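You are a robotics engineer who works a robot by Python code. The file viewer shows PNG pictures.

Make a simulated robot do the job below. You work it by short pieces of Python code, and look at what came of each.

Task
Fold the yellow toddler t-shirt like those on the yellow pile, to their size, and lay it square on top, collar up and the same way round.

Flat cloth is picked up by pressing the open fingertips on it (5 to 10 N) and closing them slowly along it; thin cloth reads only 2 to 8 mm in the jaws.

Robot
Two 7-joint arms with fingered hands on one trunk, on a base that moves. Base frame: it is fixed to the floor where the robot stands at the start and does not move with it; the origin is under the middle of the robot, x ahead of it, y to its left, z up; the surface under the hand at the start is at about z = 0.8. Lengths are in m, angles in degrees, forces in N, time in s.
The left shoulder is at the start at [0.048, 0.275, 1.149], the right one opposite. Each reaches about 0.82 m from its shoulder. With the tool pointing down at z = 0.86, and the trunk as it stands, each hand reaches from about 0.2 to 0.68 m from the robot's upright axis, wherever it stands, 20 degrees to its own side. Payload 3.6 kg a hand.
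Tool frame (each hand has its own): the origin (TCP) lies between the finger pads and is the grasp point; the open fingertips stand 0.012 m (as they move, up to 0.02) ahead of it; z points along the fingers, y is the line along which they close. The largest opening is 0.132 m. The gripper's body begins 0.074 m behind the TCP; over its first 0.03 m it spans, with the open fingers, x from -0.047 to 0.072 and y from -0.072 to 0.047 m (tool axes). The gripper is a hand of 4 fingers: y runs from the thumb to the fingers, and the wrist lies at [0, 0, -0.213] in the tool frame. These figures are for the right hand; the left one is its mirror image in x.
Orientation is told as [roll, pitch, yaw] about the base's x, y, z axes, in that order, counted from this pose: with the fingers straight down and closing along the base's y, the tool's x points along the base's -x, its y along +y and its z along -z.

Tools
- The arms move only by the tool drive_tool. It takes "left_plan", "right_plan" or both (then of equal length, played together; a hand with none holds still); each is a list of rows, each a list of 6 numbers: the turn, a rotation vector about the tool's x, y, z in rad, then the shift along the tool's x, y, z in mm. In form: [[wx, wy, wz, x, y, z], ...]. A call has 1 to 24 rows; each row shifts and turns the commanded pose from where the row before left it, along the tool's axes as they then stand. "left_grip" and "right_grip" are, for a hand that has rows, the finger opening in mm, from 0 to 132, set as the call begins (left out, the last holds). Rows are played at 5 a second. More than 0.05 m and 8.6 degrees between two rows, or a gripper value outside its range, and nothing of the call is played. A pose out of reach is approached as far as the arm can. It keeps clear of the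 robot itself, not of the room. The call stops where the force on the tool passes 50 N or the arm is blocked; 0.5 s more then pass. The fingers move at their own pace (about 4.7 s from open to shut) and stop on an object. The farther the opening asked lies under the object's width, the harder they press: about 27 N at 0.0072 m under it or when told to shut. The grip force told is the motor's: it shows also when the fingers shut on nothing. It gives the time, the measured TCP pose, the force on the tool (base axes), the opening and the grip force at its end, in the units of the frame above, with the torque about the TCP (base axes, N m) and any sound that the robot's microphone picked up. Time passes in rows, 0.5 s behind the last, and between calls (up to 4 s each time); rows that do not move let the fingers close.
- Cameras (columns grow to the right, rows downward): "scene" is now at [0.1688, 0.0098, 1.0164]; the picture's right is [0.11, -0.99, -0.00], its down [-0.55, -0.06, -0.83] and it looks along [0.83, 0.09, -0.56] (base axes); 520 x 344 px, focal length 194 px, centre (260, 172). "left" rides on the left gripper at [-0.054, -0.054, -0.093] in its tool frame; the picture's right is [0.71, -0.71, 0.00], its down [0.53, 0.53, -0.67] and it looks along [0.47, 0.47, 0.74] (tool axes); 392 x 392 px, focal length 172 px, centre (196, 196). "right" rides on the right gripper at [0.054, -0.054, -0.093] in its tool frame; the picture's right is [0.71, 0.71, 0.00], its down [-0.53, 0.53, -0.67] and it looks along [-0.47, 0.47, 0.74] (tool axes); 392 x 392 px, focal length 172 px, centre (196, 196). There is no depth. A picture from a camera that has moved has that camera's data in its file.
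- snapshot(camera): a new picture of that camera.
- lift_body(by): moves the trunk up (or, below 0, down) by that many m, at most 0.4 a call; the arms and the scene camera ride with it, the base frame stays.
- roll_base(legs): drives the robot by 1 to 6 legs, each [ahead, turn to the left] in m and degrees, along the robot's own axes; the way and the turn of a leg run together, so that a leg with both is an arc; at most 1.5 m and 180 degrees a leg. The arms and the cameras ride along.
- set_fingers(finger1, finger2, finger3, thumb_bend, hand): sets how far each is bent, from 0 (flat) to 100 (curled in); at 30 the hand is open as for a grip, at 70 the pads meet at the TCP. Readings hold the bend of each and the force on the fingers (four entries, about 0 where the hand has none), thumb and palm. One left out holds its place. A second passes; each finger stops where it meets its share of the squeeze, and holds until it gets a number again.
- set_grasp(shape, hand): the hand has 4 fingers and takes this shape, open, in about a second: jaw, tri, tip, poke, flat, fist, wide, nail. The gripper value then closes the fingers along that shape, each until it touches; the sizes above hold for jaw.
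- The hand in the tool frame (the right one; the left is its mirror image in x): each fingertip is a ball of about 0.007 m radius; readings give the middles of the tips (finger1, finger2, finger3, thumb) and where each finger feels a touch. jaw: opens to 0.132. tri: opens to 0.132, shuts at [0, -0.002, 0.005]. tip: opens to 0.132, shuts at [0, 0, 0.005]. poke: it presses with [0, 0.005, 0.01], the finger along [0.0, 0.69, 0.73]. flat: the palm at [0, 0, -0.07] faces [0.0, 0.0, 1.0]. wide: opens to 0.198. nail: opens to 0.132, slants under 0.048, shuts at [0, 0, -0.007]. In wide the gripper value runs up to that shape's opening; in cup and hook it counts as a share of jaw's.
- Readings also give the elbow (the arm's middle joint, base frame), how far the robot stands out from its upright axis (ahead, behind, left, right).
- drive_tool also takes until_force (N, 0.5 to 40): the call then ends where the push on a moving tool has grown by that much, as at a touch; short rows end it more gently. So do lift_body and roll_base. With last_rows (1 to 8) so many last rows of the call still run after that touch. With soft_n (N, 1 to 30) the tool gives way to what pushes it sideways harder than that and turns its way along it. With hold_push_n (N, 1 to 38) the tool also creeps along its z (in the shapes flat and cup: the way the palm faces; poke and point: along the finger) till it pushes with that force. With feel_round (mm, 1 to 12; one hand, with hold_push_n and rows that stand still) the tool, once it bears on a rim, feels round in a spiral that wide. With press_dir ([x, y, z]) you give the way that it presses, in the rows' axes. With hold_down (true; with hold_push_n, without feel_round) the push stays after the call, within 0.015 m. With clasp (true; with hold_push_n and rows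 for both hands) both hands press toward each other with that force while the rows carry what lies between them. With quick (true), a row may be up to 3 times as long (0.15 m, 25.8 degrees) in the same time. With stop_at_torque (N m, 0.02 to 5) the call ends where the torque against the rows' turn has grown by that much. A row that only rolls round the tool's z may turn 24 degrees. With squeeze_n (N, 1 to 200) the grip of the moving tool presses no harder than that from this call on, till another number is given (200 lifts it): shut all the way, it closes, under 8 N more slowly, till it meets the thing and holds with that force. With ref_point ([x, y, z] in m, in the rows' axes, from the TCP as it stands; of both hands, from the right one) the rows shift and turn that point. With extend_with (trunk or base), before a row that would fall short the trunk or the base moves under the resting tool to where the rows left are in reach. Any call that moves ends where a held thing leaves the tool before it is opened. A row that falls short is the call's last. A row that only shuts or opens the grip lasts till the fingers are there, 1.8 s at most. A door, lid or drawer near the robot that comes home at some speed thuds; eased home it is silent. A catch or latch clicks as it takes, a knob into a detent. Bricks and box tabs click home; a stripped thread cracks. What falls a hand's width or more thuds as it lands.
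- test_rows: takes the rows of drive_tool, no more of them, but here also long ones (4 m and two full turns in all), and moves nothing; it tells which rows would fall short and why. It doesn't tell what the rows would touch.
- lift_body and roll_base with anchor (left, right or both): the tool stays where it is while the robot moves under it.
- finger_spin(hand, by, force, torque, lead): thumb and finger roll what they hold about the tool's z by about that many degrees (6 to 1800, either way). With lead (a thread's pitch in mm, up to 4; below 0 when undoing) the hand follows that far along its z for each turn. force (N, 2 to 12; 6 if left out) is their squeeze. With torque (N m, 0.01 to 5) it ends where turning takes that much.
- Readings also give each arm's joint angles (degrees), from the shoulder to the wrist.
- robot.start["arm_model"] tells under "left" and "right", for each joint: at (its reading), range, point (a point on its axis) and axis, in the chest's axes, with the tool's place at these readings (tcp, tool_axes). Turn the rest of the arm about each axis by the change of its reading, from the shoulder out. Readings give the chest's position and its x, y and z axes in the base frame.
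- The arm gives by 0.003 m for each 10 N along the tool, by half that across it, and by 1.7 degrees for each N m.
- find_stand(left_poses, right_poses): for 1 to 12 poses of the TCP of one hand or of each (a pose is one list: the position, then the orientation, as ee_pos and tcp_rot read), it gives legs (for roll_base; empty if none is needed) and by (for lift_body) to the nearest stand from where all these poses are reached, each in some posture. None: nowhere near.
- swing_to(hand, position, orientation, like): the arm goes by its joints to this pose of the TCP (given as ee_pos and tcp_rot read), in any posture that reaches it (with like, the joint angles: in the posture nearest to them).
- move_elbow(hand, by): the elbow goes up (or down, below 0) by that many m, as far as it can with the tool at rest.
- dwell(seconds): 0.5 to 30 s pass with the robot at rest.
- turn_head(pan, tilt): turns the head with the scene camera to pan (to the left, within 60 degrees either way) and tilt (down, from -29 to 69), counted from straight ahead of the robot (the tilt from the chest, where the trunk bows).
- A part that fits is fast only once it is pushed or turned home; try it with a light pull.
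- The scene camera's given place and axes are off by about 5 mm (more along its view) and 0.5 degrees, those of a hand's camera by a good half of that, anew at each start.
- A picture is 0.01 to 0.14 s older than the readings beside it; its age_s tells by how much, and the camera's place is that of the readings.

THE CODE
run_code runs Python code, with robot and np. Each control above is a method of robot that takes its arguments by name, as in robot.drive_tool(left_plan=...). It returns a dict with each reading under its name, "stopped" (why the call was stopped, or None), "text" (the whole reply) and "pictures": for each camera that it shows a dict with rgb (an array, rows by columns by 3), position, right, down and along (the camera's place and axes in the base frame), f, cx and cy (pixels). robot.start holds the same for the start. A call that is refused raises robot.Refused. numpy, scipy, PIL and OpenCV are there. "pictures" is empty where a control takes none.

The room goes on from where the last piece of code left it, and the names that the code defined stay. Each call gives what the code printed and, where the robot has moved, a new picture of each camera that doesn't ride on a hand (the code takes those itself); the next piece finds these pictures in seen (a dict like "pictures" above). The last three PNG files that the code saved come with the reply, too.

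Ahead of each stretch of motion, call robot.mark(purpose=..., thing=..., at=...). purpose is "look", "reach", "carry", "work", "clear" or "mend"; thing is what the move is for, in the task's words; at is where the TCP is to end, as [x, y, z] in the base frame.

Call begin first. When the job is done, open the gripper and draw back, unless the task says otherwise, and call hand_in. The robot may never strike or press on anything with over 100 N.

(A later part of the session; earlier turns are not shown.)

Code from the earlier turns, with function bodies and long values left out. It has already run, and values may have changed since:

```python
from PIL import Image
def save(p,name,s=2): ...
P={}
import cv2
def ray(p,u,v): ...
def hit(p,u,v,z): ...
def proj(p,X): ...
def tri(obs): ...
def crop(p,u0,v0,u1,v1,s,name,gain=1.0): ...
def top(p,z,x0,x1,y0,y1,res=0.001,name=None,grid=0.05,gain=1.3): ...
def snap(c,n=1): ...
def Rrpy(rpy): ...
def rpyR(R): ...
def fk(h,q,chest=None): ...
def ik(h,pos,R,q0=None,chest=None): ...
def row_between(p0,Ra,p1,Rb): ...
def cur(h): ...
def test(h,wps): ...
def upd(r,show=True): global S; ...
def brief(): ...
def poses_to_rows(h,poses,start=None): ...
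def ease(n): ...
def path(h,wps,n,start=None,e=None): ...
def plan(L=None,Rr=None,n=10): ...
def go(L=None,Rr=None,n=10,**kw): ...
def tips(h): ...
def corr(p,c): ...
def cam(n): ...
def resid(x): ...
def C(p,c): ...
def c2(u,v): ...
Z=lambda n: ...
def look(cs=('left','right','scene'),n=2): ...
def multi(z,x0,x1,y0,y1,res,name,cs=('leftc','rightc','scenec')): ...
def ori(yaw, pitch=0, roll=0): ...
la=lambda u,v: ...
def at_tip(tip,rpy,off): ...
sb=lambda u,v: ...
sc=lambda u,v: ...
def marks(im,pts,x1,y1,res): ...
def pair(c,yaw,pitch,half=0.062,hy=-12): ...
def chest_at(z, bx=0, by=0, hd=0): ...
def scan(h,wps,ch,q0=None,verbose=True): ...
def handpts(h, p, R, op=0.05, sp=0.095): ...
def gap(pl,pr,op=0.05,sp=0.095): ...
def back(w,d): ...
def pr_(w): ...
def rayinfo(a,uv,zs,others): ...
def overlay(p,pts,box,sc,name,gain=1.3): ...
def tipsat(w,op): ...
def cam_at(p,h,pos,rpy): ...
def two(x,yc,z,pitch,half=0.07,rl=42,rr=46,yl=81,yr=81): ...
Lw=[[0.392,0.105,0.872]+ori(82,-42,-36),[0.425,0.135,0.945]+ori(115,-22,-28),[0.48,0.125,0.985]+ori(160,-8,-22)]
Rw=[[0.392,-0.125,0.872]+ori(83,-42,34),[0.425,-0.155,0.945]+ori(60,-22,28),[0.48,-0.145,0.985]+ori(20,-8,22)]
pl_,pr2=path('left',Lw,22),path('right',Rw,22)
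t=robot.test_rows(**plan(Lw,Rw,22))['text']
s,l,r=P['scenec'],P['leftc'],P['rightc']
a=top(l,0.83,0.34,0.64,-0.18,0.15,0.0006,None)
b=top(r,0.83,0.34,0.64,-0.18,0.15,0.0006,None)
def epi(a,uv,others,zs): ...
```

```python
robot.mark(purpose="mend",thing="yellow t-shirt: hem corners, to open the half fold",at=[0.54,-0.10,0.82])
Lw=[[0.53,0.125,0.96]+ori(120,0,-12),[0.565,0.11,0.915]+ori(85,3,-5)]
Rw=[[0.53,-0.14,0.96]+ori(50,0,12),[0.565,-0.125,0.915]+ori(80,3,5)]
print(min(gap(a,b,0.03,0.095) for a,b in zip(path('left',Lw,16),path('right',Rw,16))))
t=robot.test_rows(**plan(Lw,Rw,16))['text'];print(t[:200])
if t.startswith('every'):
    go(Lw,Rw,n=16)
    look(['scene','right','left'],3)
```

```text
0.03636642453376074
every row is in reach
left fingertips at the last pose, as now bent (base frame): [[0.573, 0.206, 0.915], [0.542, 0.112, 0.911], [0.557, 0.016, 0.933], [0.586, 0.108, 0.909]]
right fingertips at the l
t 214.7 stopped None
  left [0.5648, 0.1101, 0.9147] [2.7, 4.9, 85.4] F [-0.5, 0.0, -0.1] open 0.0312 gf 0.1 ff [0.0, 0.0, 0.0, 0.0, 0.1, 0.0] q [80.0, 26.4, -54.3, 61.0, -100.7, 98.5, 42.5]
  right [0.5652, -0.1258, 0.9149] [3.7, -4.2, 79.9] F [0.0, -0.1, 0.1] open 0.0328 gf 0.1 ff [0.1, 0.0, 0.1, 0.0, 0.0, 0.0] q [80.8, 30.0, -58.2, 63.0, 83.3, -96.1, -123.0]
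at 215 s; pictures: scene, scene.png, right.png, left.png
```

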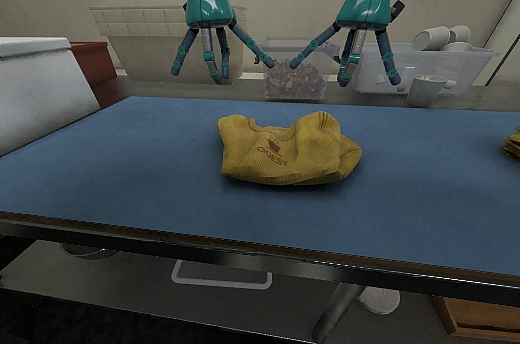

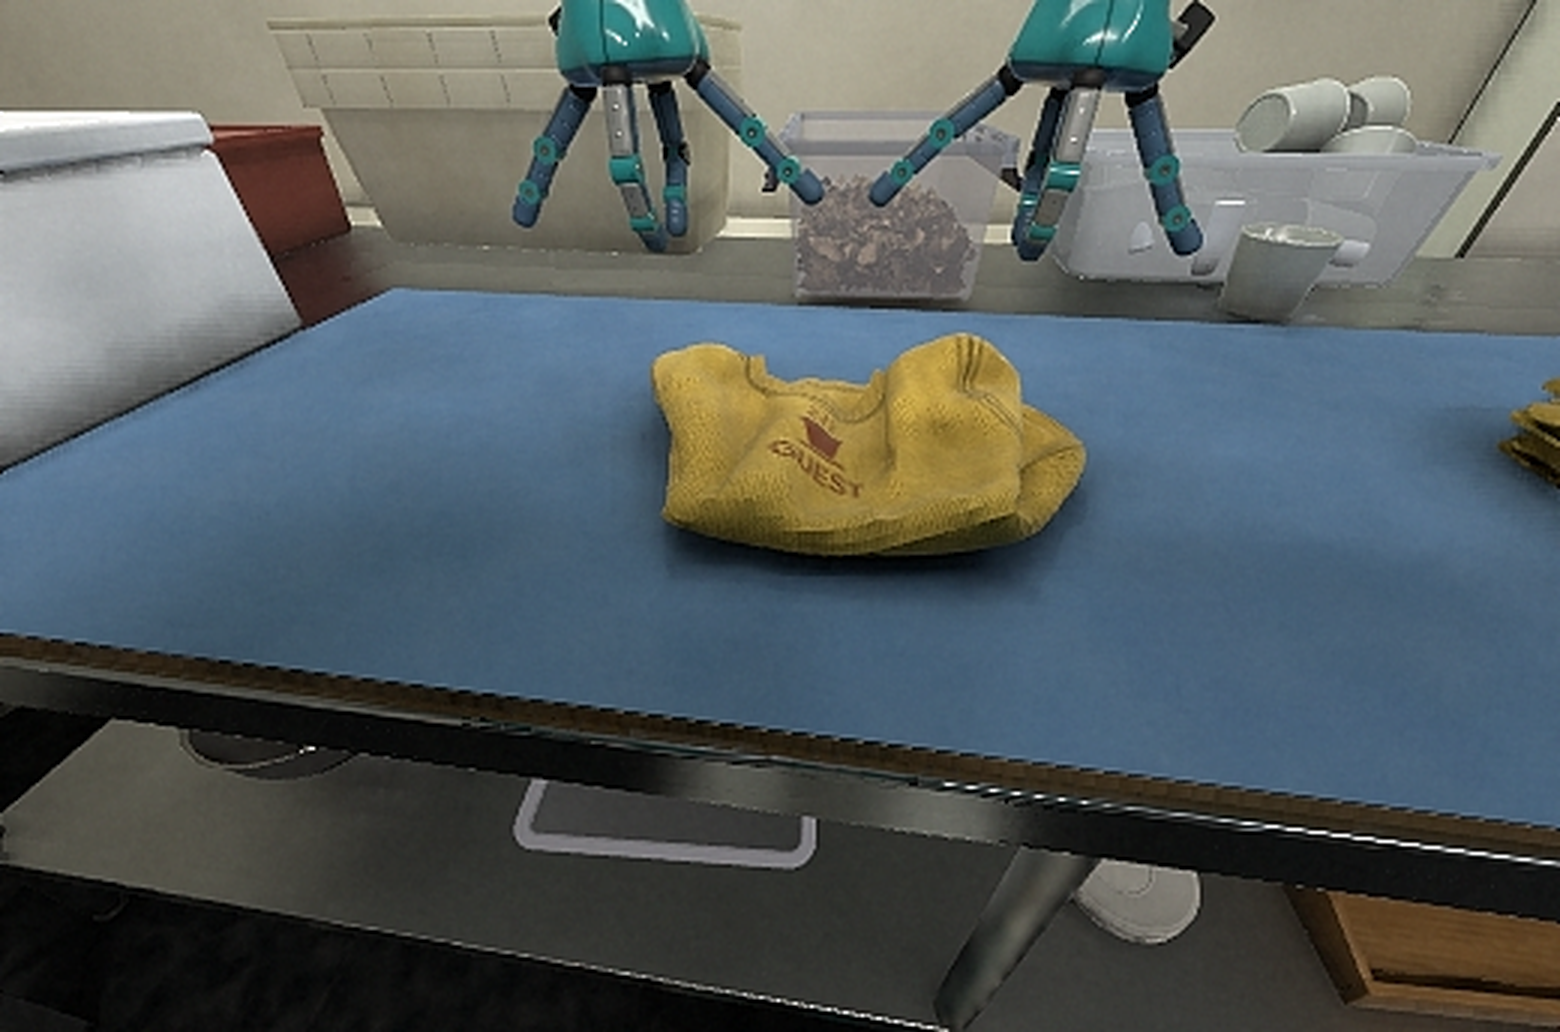

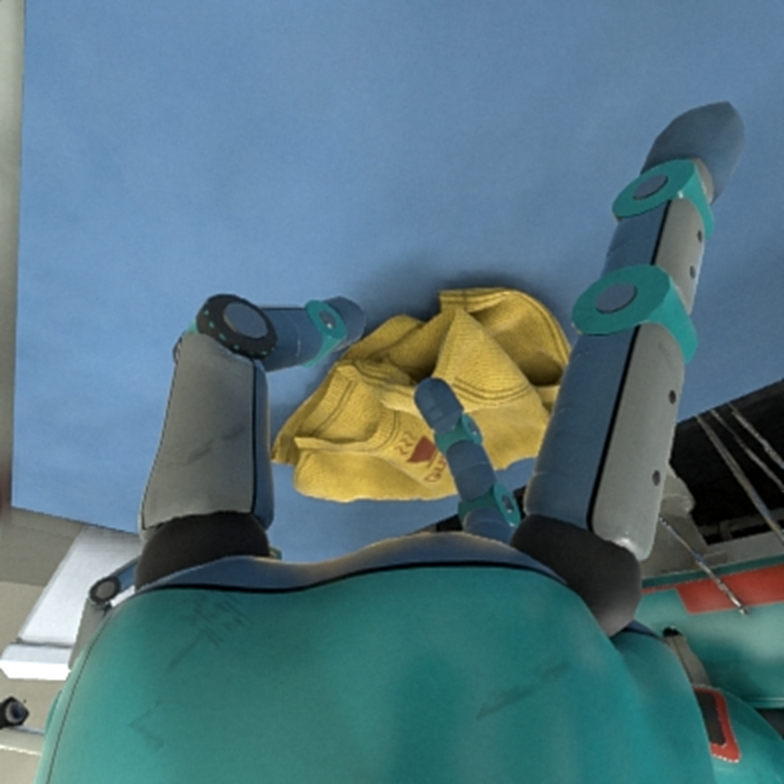

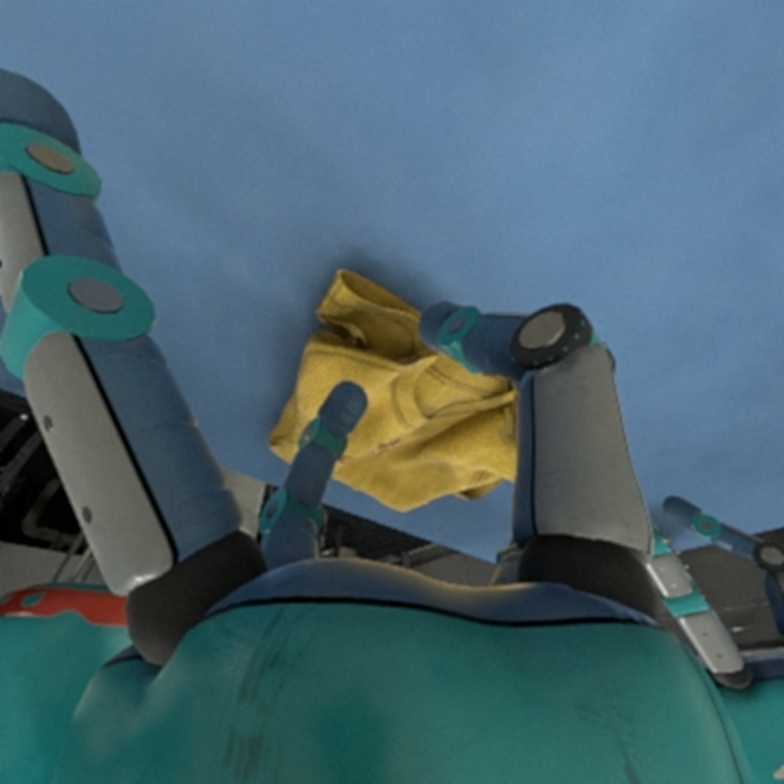

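```python
l1,r1=l,r
s,l,r=P['scenec'],P['leftc'],P['rightc']
crop(l,125,120,270,265,7,'b.png',1.6);crop(r,130,130,300,260,7,'c.png',1.35)
print('L corner',tri([(l,171,134.5),(l1,240,79.7)]))
print('L seam',tri([(l,158.5,157),(l1,216.7,69.2)]))
print('R sh tip',tri([(r,228,153),(r1,168,93)]))
print('R corner');epi(r,(220,145.5),[r1,s],[0.812,0.82,0.83,0.84])
```

```text
L corner (array([0.53742681, 0.11812506, 0.81647454]), [array([1.2, 1.7]), array([ 1.3, -1.8])])
L seam (array([0.50464646, 0.11547869, 0.81792202]), [array([0.2, 0.2]), array([ 0.2, -0.3])])
R sh tip (array([ 0.51878918, -0.12594517,  0.83496507]), [array([-0.5,  1.1]), array([-0.6, -1.1])])
R corner
   [ 0.522 -0.12   0.812] [[168.3, 85.7], [334.3, 137.8]]
   [ 0.526 -0.123  0.82 ] [[164.3, 88.5], [336.4, 133.4]]
   [ 0.531 -0.127  0.83 ] [[159.1, 92.2], [339.0, 128.0]]
   [ 0.535 -0.131  0.84 ] [[153.6, 96.1], [341.7, 122.4]]
at 215 s; pictures: b.png, c.png
```

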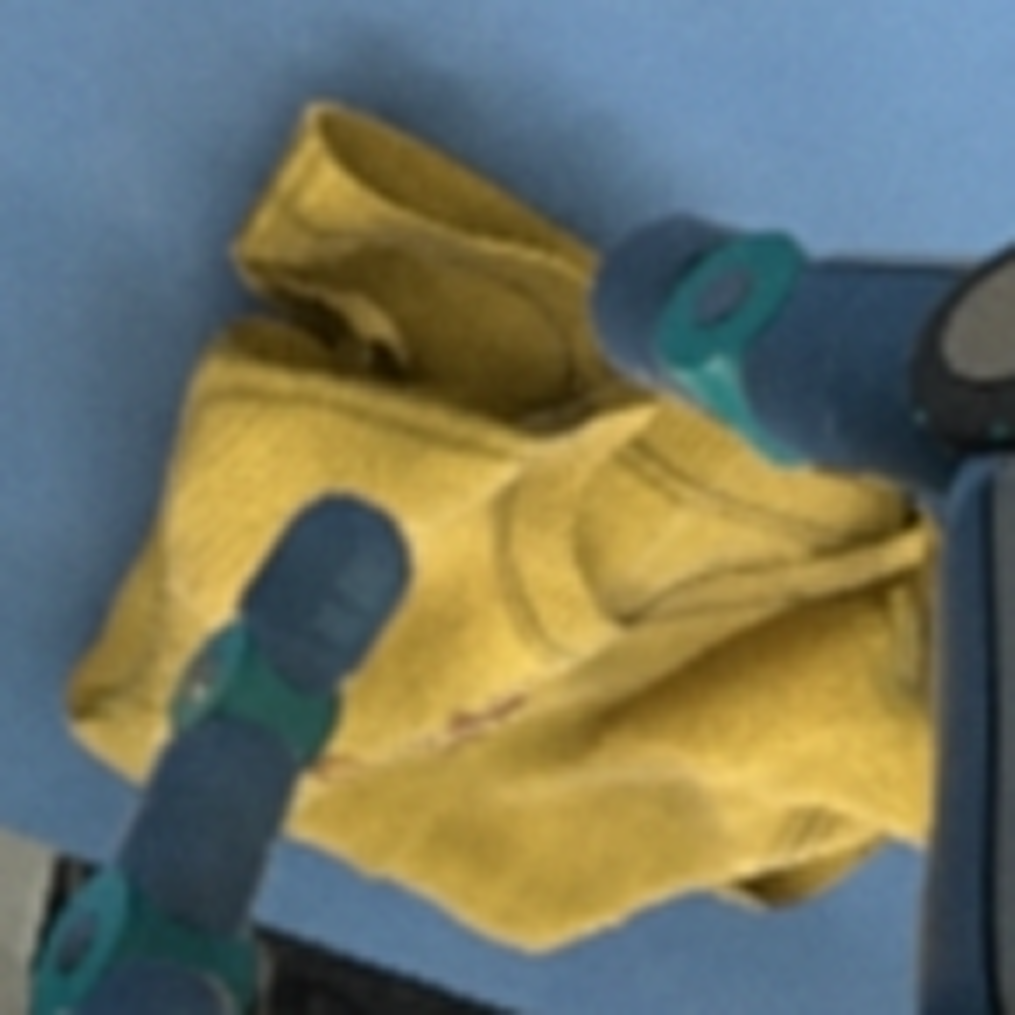

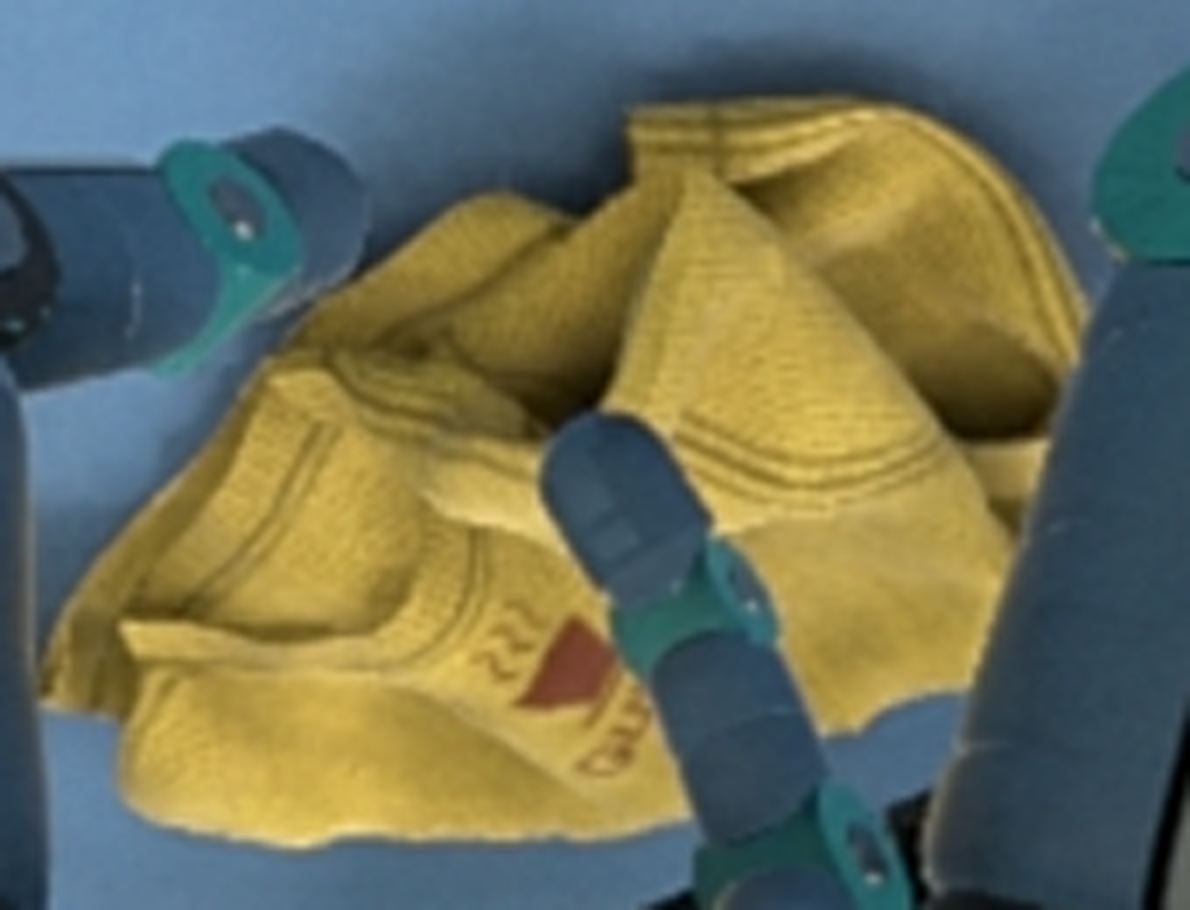

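```python
print('L shoulder edge (seam line)')
for uv in [(157,171),(168,172),(180,176),(192,181),(202,184)]:
    print(uv);epi(l,uv,[l1,s],[0.835,0.845,0.855,0.865])
print('hem upper layer')
for uv in [(180,146),(189.3,153.6),(205,160)]:
    print(uv);epi(l,uv,[l1],[0.815,0.825,0.835])
print('R peak',tri([(r,227,190),(r1,182,127),(s,321,112.5)]))
print('R arch2');epi(r,(206,194),[r1,s],[0.845,0.855,0.865])
def grid_crop(p,box,sc,name,gain,step=10):
    u0,v0,u1,v1=box
    im=np.clip(p['rgb'][v0:v1,u0:u1].astype(float)*gain,0,255).astype(np.uint8)
    im=cv2.resize(im,None,fx=sc,fy=sc,interpolation=cv2.INTER_CUBIC)
    for u in range(-(-u0//step)*step,u1,step):
        im[::6,(u-u0)*sc]=(255,255,255);cv2.putText(im,str(u),((u-u0)*sc+2,12),0,0.4,(255,0,0),1)
    for v in range(-(-v0//step)*step,v1,step):
        im[(v-v0)*sc,::6]=(255,255,255);cv2.putText(im,str(v),(2,(v-v0)*sc-2),0,0.4,(255,0,0),1)
    Image.fromarray(im).save(name)
grid_crop(l1,(170,60,250,160),9,'b.png',1.6);grid_crop(s,(205,100,345,160),8,'a.png',1.8)
```

```text
L shoulder edge (seam line)
(157, 171)
   [0.498 0.111 0.835] [[210.2, 78.9], [219.2, 129.6]]
   [0.506 0.115 0.845] [[217.8, 84.7], [217.9, 123.0]]
   [0.513 0.118 0.855] [[225.7, 90.8], [216.5, 116.5]]
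   [0.521 0.121 0.865] [[234.0, 97.1], [215.1, 110.0]]
(168, 172)
   [0.505 0.1   0.835] [[211.1, 90.0], [225.6, 128.1]]
   [0.512 0.104 0.845] [[218.3, 95.1], [223.8, 121.8]]
   [0.52  0.108 0.855] [[225.8, 100.4], [222.1, 115.4]]
   [0.527 0.112 0.865] [[233.7, 106.0], [220.3, 109.0]]
(180, 176)
   [0.509 0.085 0.835] [[208.5, 101.7], [233.4, 127.4]]
   [0.516 0.09  0.845] [[215.3, 106.0], [231.2, 121.2]]
   [0.523 0.095 0.855] [[222.5, 110.6], [229.0, 114.8]]
   [0.53  0.1   0.865] [[230.1, 115.4], [226.8, 108.5]]
(192, 181)
   [0.512 0.068 0.835] [[204.8, 112.7], [242.0, 127.0]]
   [0.519 0.074 0.845] [[211.3, 116.4], [239.3, 120.8]]
   [0.526 0.08  0.855] [[218.2, 120.3], [236.6, 114.5]]
   [0.533 0.086 0.865] [[225.6, 124.5], [233.8, 108.2]]
(202, 184)
   [0.516 0.055 0.835] [[203.4, 121.0], [249.0, 126.3]]
   [0.523 0.062 0.845] [[209.6, 124.2], [245.8, 120.2]]
   [0.529 0.068 0.855] [[216.2, 127.7], [242.7, 114.0]]
   [0.536 0.075 0.865] [[223.3, 131.4], [239.6, 107.8]]
hem upper layer
(180, 146)
   [0.532 0.103 0.815] [[231.0, 86.3]]
   [0.537 0.107 0.825] [[236.3, 90.6]]
   [0.542 0.11  0.835] [[241.9, 95.2]]
(189.3, 153.6)
   [0.531 0.088 0.815] [[224.0, 96.0]]
   [0.536 0.092 0.825] [[229.3, 99.9]]
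   [0.541 0.097 0.835] [[234.8, 103.9]]
(205, 160)
   [0.537 0.067 0.815] [[219.5, 110.0]]
   [0.541 0.072 0.825] [[224.4, 113.1]]
   [0.546 0.077 0.835] [[229.7, 116.4]]
R peak (array([ 0.51012375, -0.09321159,  0.86646174]), [array([-10.6,   3.2]), array([3.2, 0.2]), array([6.9, 1.5])])
R arch2
   [ 0.504 -0.068  0.845] [[196.3, 127.6], [312.4, 125.9]]
   [ 0.511 -0.076  0.855] [[189.9, 130.2], [317.1, 119.5]]
   [ 0.518 -0.084  0.865] [[183.0, 133.0], [321.9, 113.1]]
at 215 s; pictures: b.png, a.png
```

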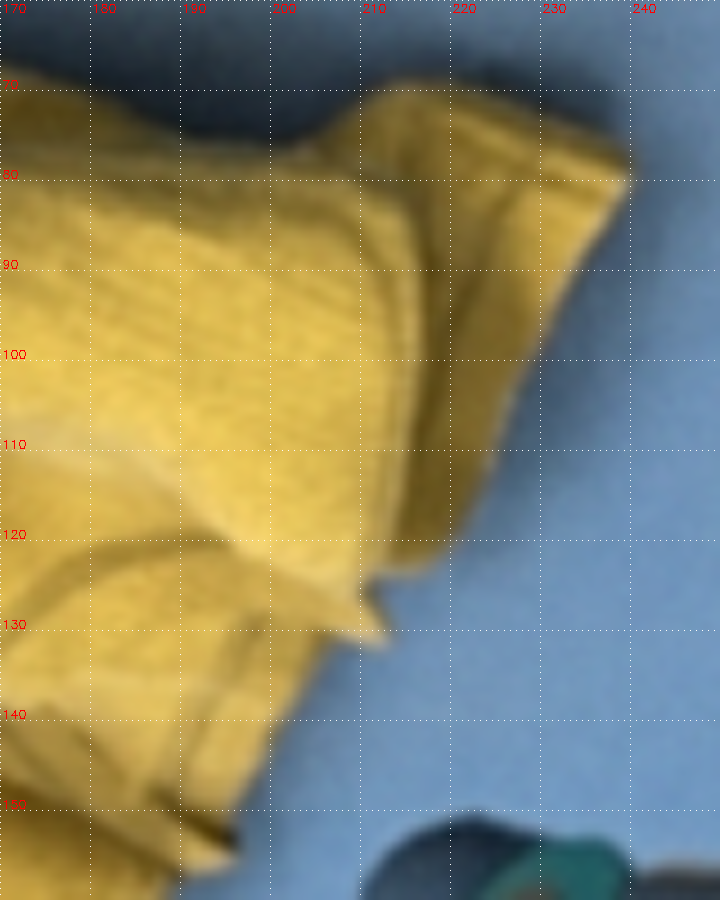

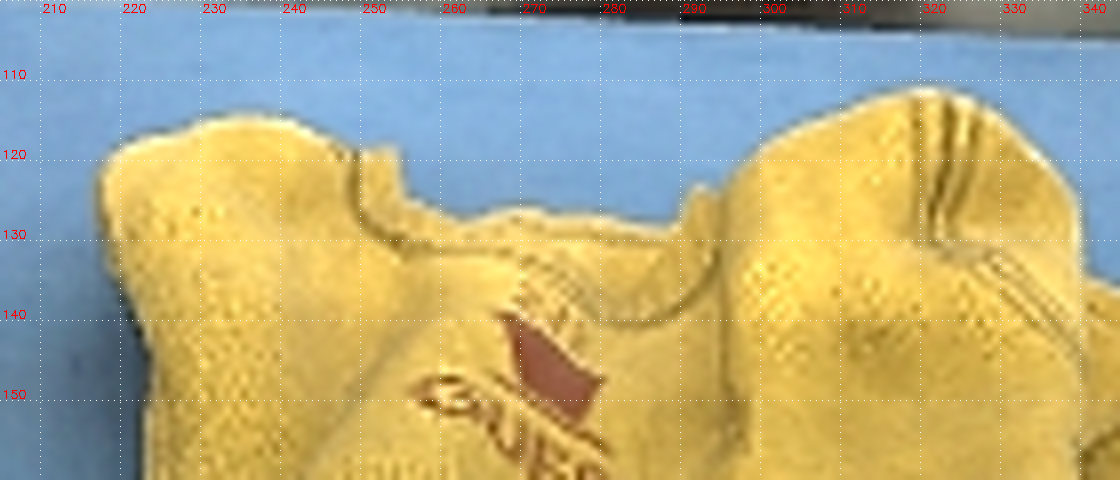

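```python
oP=ori(80,25)
offT=[0,-0.029,0.005]
GL=at_tip([0.529,0.087,0.8375],oP,offT);GR=at_tip([0.533,-0.080,0.847],oP,offT)
print(np.round(GL,3),np.round(GR,3),gap(pr_(GL),pr_(GR),0.044))
for w in (GL,GR): print([np.round(t[0],3) for t in tipsat(w,0.044)])
def two0(x,yc,z,pitch,half=0.088,roll=0,yaw=80):
    return [x,yc+half,z]+ori(yaw,pitch,-roll),[x,yc-half,z]+ori(yaw,pitch,roll)
W=[(back(GL,0.04),back(GR,0.04)),(GL,GR),two0(0.49,0,0.95,5),two0(0.52,0,1.12,-20),two0(0.60,0,1.225,-35),two0(0.67,0,1.215,-42),two0(0.64,0,1.17,-42),two0(0.45,0,0.97,-35),two0(0.31,0,0.84,-25)]
print(test('left',[w[0] for w in W])[:400]);print(test('right',[w[1] for w in W])[:400])
pts=tipsat(GL,.044)+tipsat(GR,.044)
overlay(s,pts,(205,95,375,195),5,'a.png',1.8);overlay(l1,pts,(70,35,255,195),4,'b.png',1.5);overlay(r1,pts,(155,25,320,195),4,'c.png',1.3)
```

```text
[ 0.505  0.092  0.854 24.666  4.209 80.921] [ 5.0900e-01 -7.5000e-02  8.6400e-01  2.4666e+01  4.2090e+00  8.0921e+01] 0.010670639875245686
[array([0.477, 0.097, 0.862]), array([0.529, 0.087, 0.838]), array([0.505, 0.092, 0.854])]
[array([ 0.481, -0.07 ,  0.871]), array([ 0.533, -0.08 ,  0.847]), array([ 0.509, -0.075,  0.864])]
every row is in reach
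left fingertips at the last pose, as now bent (base frame): [[0.321, 0.182, 0.855], [0.292, 0.091, 0.827], [0.29, -0.007, 0.843], [0.331, 0.084, 0.845]]
every row is in reach
right fingertips at the last pose, as now bent (base frame): [[0.294, -0.176, 0.836], [0.293, -0.084, 0.826], [0.321, 0.007, 0.855], [0.332, -0.091, 0.844]]
at 215 s; pictures: scene, a.png, b.png, c.png
```

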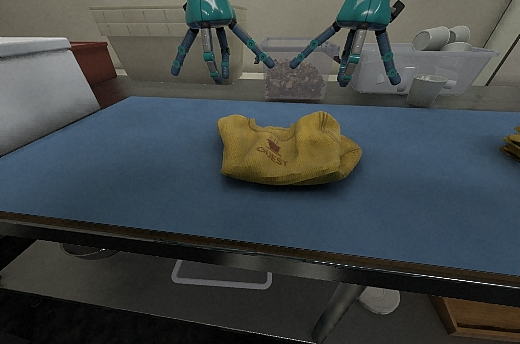

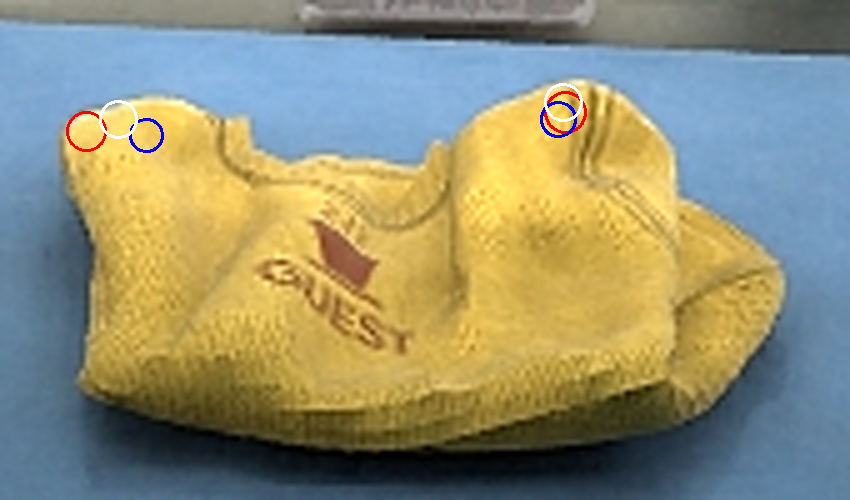

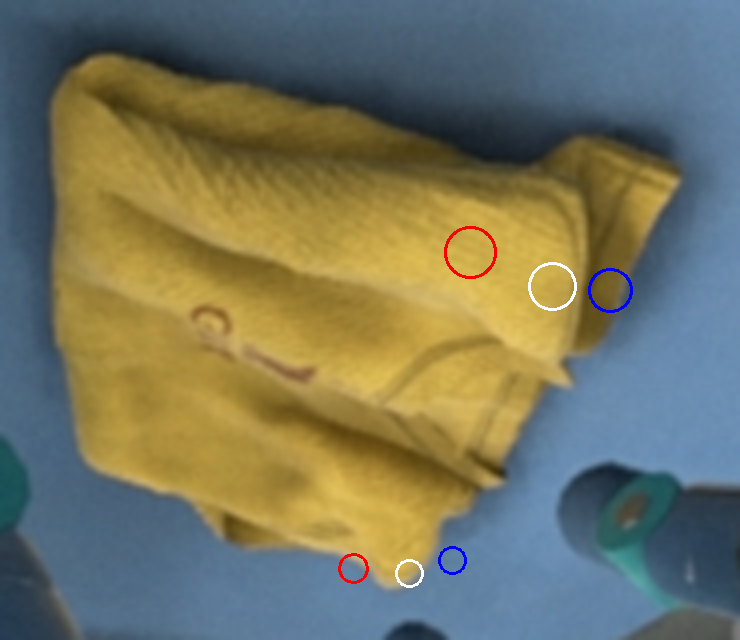

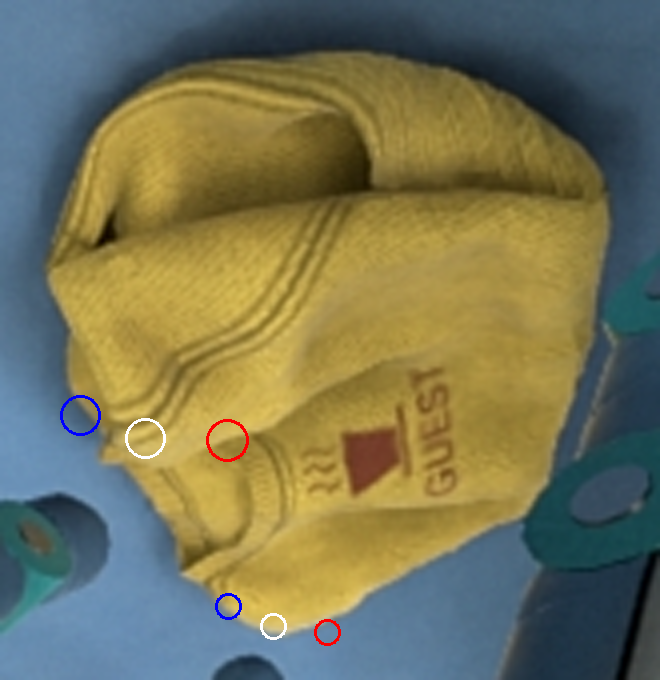

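```python
GL=at_tip([0.526,0.083,0.8375],oP,offT);GR=at_tip([0.531,-0.081,0.847],oP,offT)
robot.mark(purpose="mend",thing="yellow t-shirt: both shoulders, to open the half fold",at=GR[:3])
Lw=[back(GL,0.035),GL];Rw=[back(GR,0.035),GR]
print(min(gap(a,b,0.044,0.095) for a,b in zip(path('left',Lw,10),path('right',Rw,10))))
t=robot.test_rows(**plan(Lw,Rw,10))['text'];print(t[:100])
if t.startswith('every'):
    go(Lw,Rw,n=10,left_grip=44,right_grip=44)
    look(['scene','right','left'],2)
```

```text
0.011061858543641794
every row is in reach
left fingertips at the last pose, as now bent (base frame): [[0.521, 0.182, 0.
t 217.1 stopped None
  left [0.5025, 0.0878, 0.8543] [24.8, 4.3, 80.8] F [0.1, -0.2, 0.1] open 0.0448 gf 0.0 ff [0.0, 0.0, 0.0, 0.1, 0.0, 0.0] q [79.7, 14.8, -60.7, 42.4, -90.9, 107.4, 32.7]
  right [0.508, -0.0759, 0.8631] [24.6, 4.2, 80.9] F [0.1, -0.1, -0.4] open 0.0452 gf 0.0 ff [0.0, 0.1, 0.1, 0.0, 0.0, 0.0] q [82.0, 11.9, -60.4, 37.2, 88.7, -107.7, -128.9]
at 217 s; pictures: scene, scene.png, right.png, left.png
```

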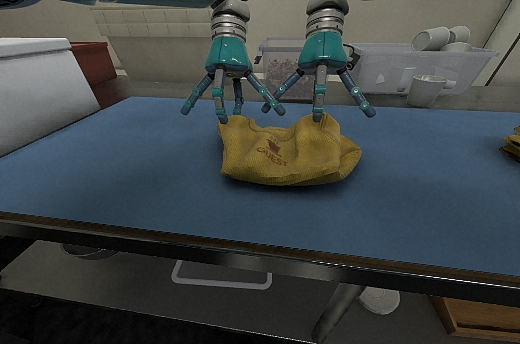

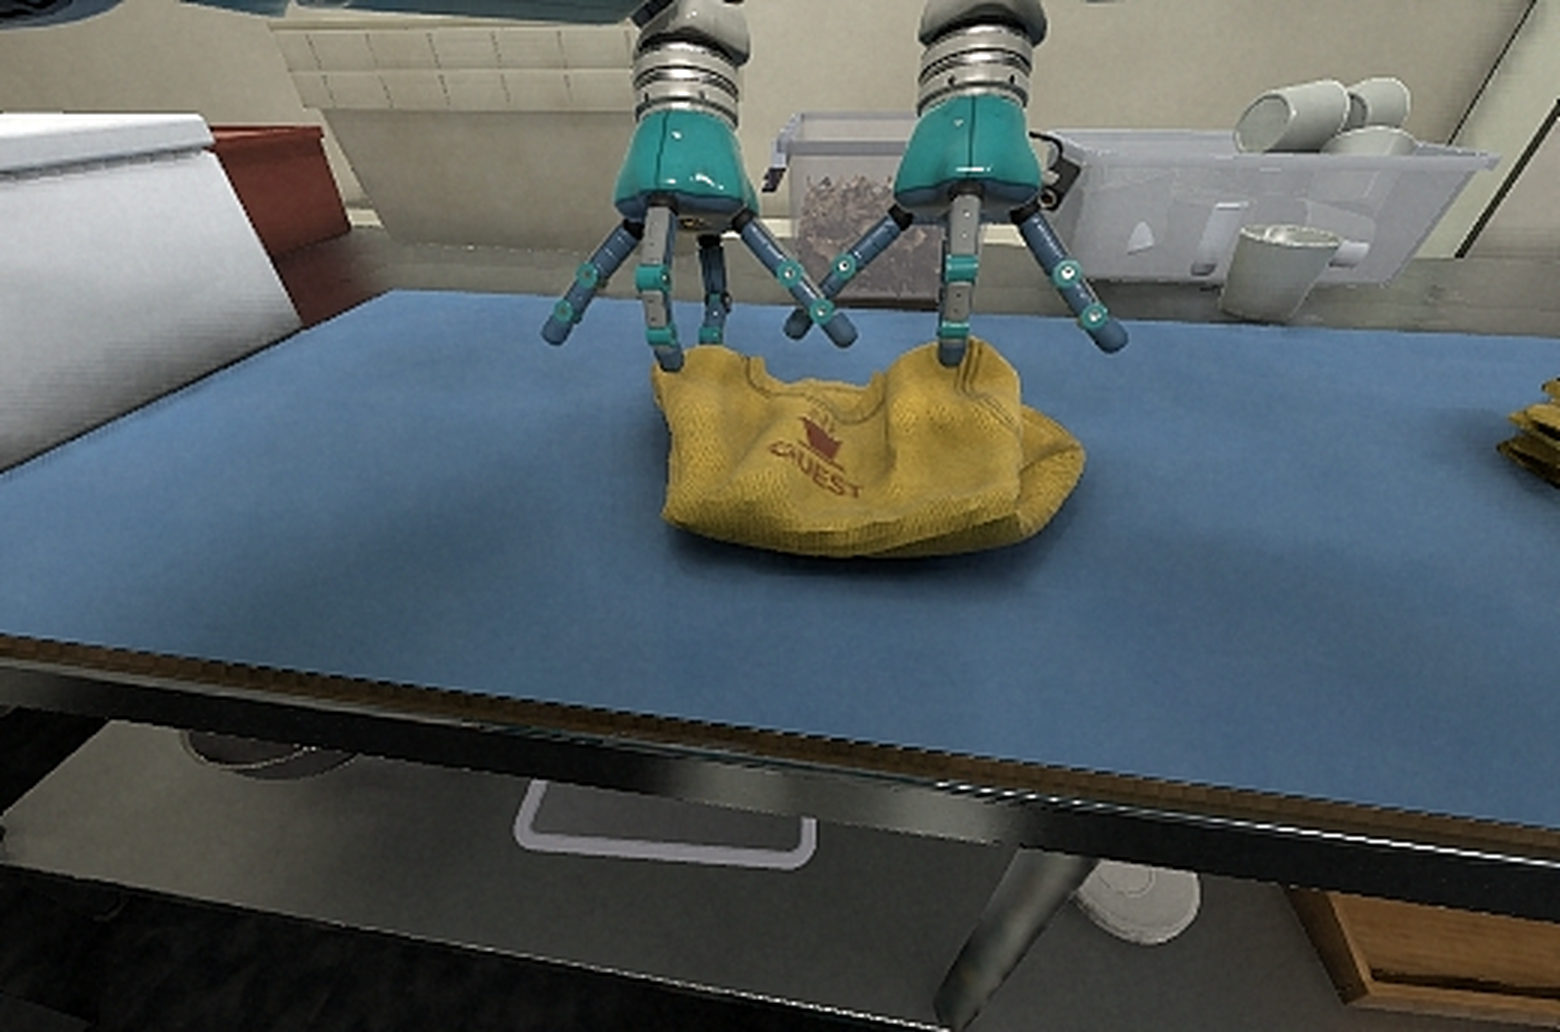

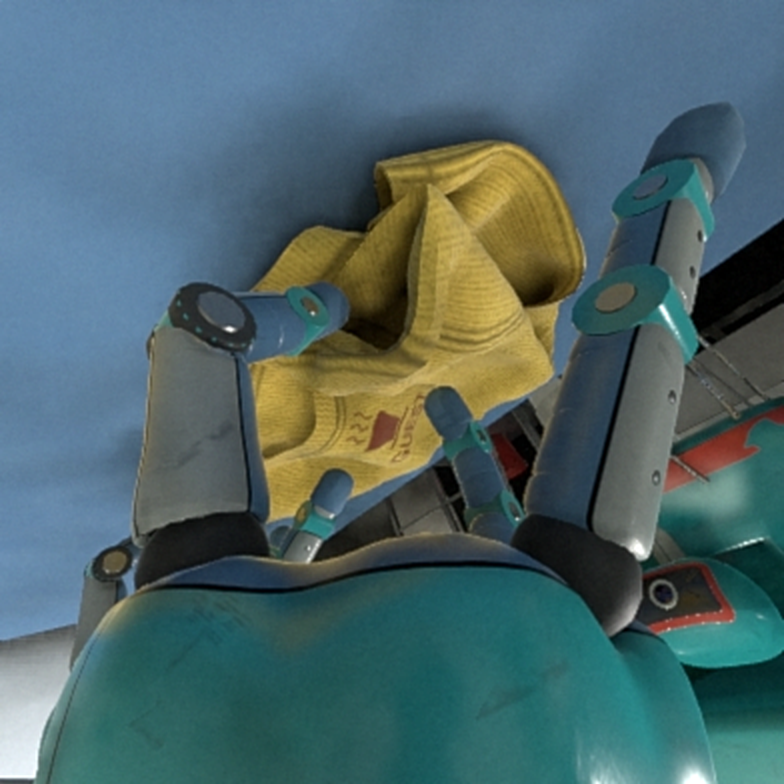

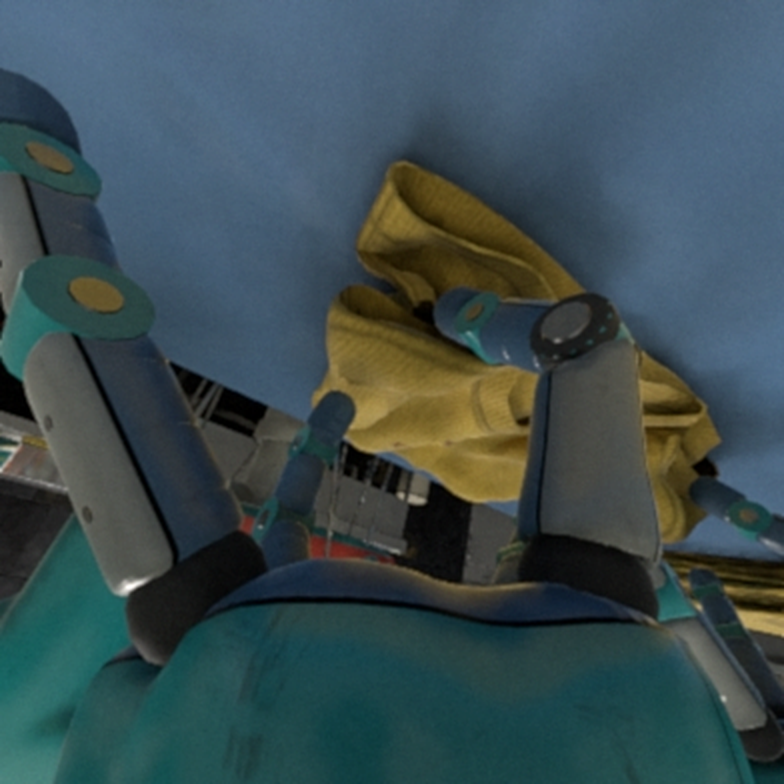

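```python
rl=[[0,0,0,0,0.3,0.7]]*3+Z(7);rr=[[0,0,0,0,1.7,1.2]]*3+Z(7)
upd(robot.drive_tool(left_plan=rl,right_plan=rr,left_grip=0,right_grip=0,squeeze_n=14))
robot.mark(purpose="mend",thing="yellow t-shirt: open it and lay it face down",at=[0.31,-0.088,0.84])
W=[two0(0.485,0.003,0.92,12,0.085),two0(0.47,0,0.99,0,0.088)]
go([w[0] for w in W],[w[1] for w in W],n=9)
look(['scene','right','left'],2)
```

```text
t 219.6 stopped None
  left [0.5001, 0.0886, 0.8523] [24.8, 4.3, 80.8] F [0.0, -0.2, 0.4] open 0.0 gf 14.0 ff [0.1, 0.0, 0.0, 0.1, 0.1, 0.0] q [79.1, 15.3, -60.7, 43.8, -90.9, 107.2, 33.4]
  right [0.502, -0.0746, 0.8628] [24.6, 4.2, 81.0] F [0.4, -0.2, -0.4] open 0.0 gf 5.1 ff [0.0, 0.0, 0.0, 0.0, 0.0, 0.0] q [80.9, 13.1, -60.1, 41.1, 88.9, -107.8, -126.5]
t 221.9 stopped None
  left [0.4707, 0.0877, 0.9907] [-0.1, 0.1, 80.2] F [-0.4, -0.4, -0.4] open 0.0 gf 13.3 ff [0.1, 0.0, 0.1, 0.0, 0.1, 0.1] q [88.7, 36.1, -61.7, 90.1, -88.0, 100.7, 62.2]
  right [0.4693, -0.0887, 0.9895] [0.0, 0.0, 79.9] F [0.2, -0.1, -0.3] open 0.0 gf 14.0 ff [0.0, 0.1, 0.1, 0.0, 0.0, 0.1] q [89.1, 36.5, -62.5, 90.5, 92.6, -100.1, -97.7]
at 224 s; pictures: scene, scene.png, right.png, left.png
```

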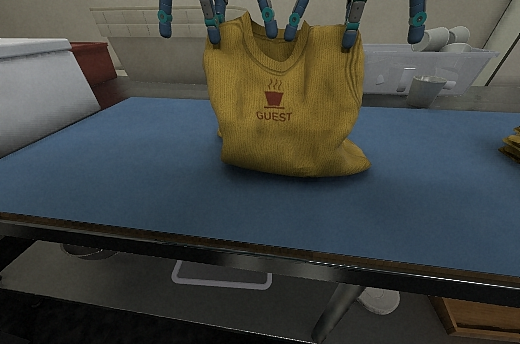

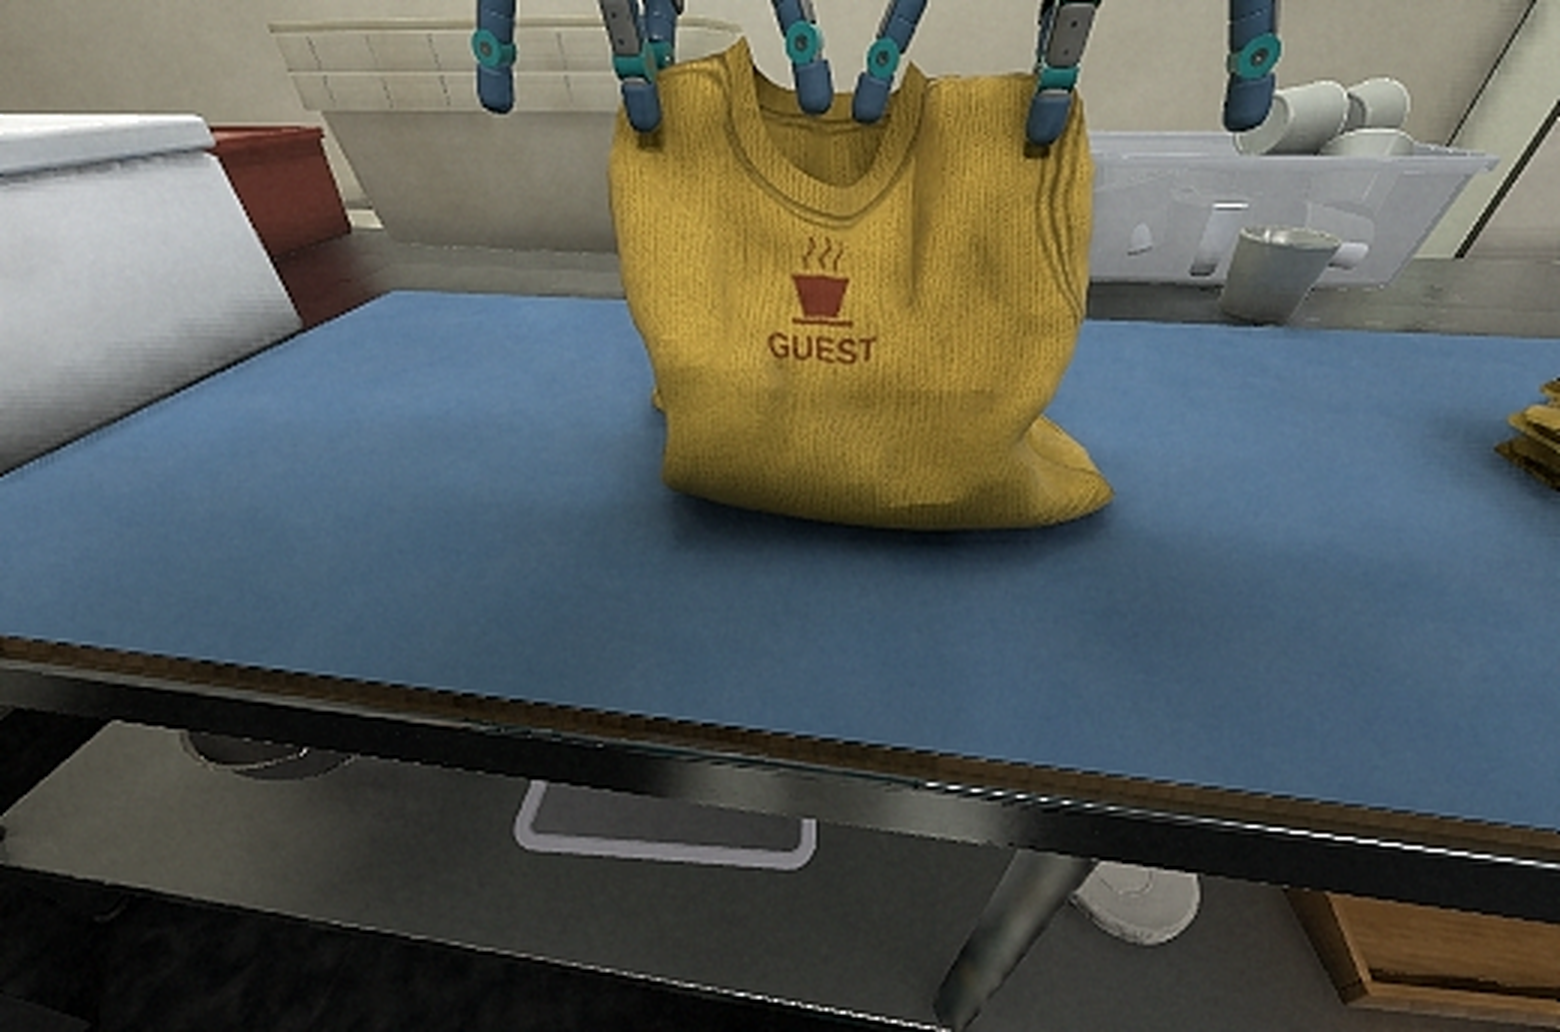

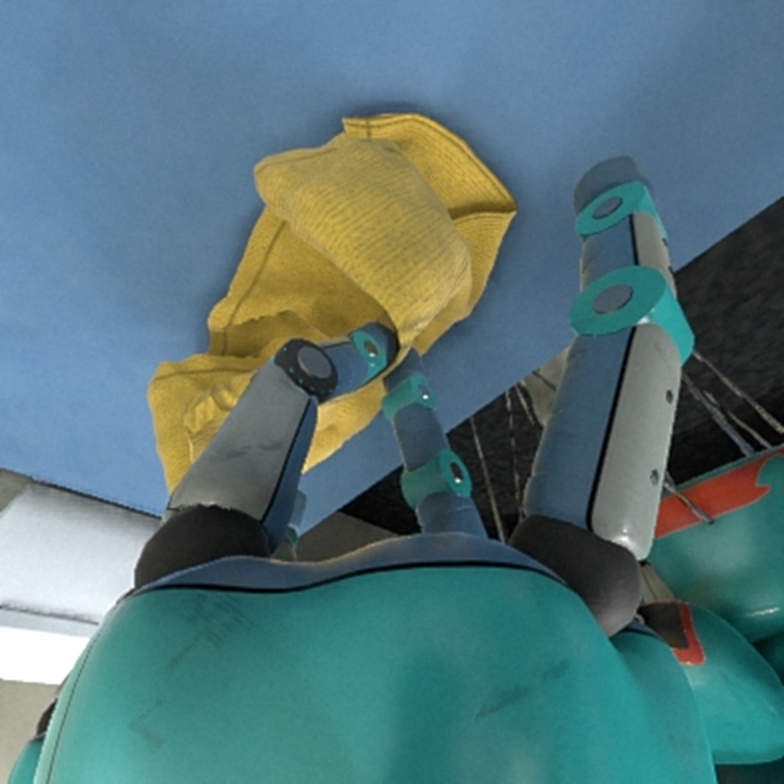

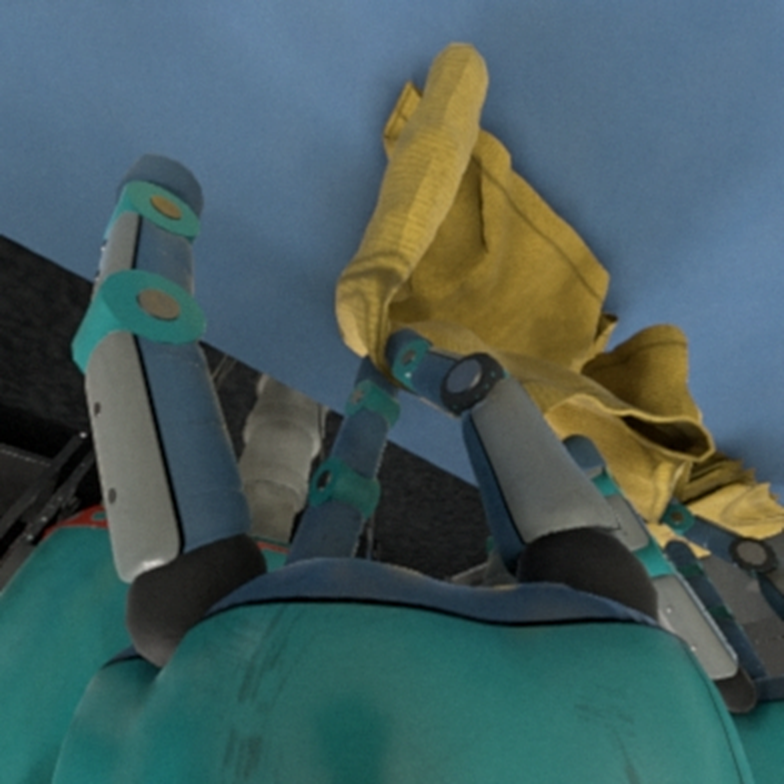

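```python
W=[two0(0.515,0,1.12,-20,0.09),two0(0.59,0,1.225,-35,0.09),two0(0.67,0,1.22,-42,0.09)]
go([w[0] for w in W],[w[1] for w in W],n=16)
upd(robot.dwell(seconds=0.8))
look(['scene','right','left'],2)
```

```text
t 229.8 stopped None
  left [0.67, 0.09, 1.2192] [-41.5, -6.5, 82.6] F [-0.1, -0.3, -0.9] open 0.0 gf 13.9 ff [0.1, 0.1, 0.0, 0.0, 0.1, 0.0] q [112.9, 29.9, -66.1, 51.8, -108.5, 83.0, 36.2]
  right [0.6699, -0.0895, 1.2201] [-41.5, -6.7, 82.4] F [-0.3, 0.3, 0.9] open 0.0 gf 14.0 ff [0.0, 0.0, 0.0, 0.1, 0.0, 0.0] q [111.5, 28.9, -61.9, 51.5, 67.7, -84.9, -124.7]
t 230.7 stopped None
  left [0.67, 0.0896, 1.2195] [-41.5, -6.5, 82.6] F [-0.2, -0.4, -0.8] open 0.0 gf 14.2 ff [0.0, 0.1, 0.1, 0.0, 0.0, 0.0] q [113.0, 29.8, -66.1, 51.8, -108.5, 83.0, 36.2]
  right [0.67, -0.0896, 1.2199] [-41.5, -6.7, 82.4] F [-0.3, 0.2, 0.9] open 0.0 gf 14.2 ff [0.1, 0.0, 0.0, 0.0, 0.0, 0.0] q [111.5, 28.9, -61.9, 51.6, 67.7, -85.0, -124.6]
at 232 s; pictures: scene, scene.png, right.png, left.png
```

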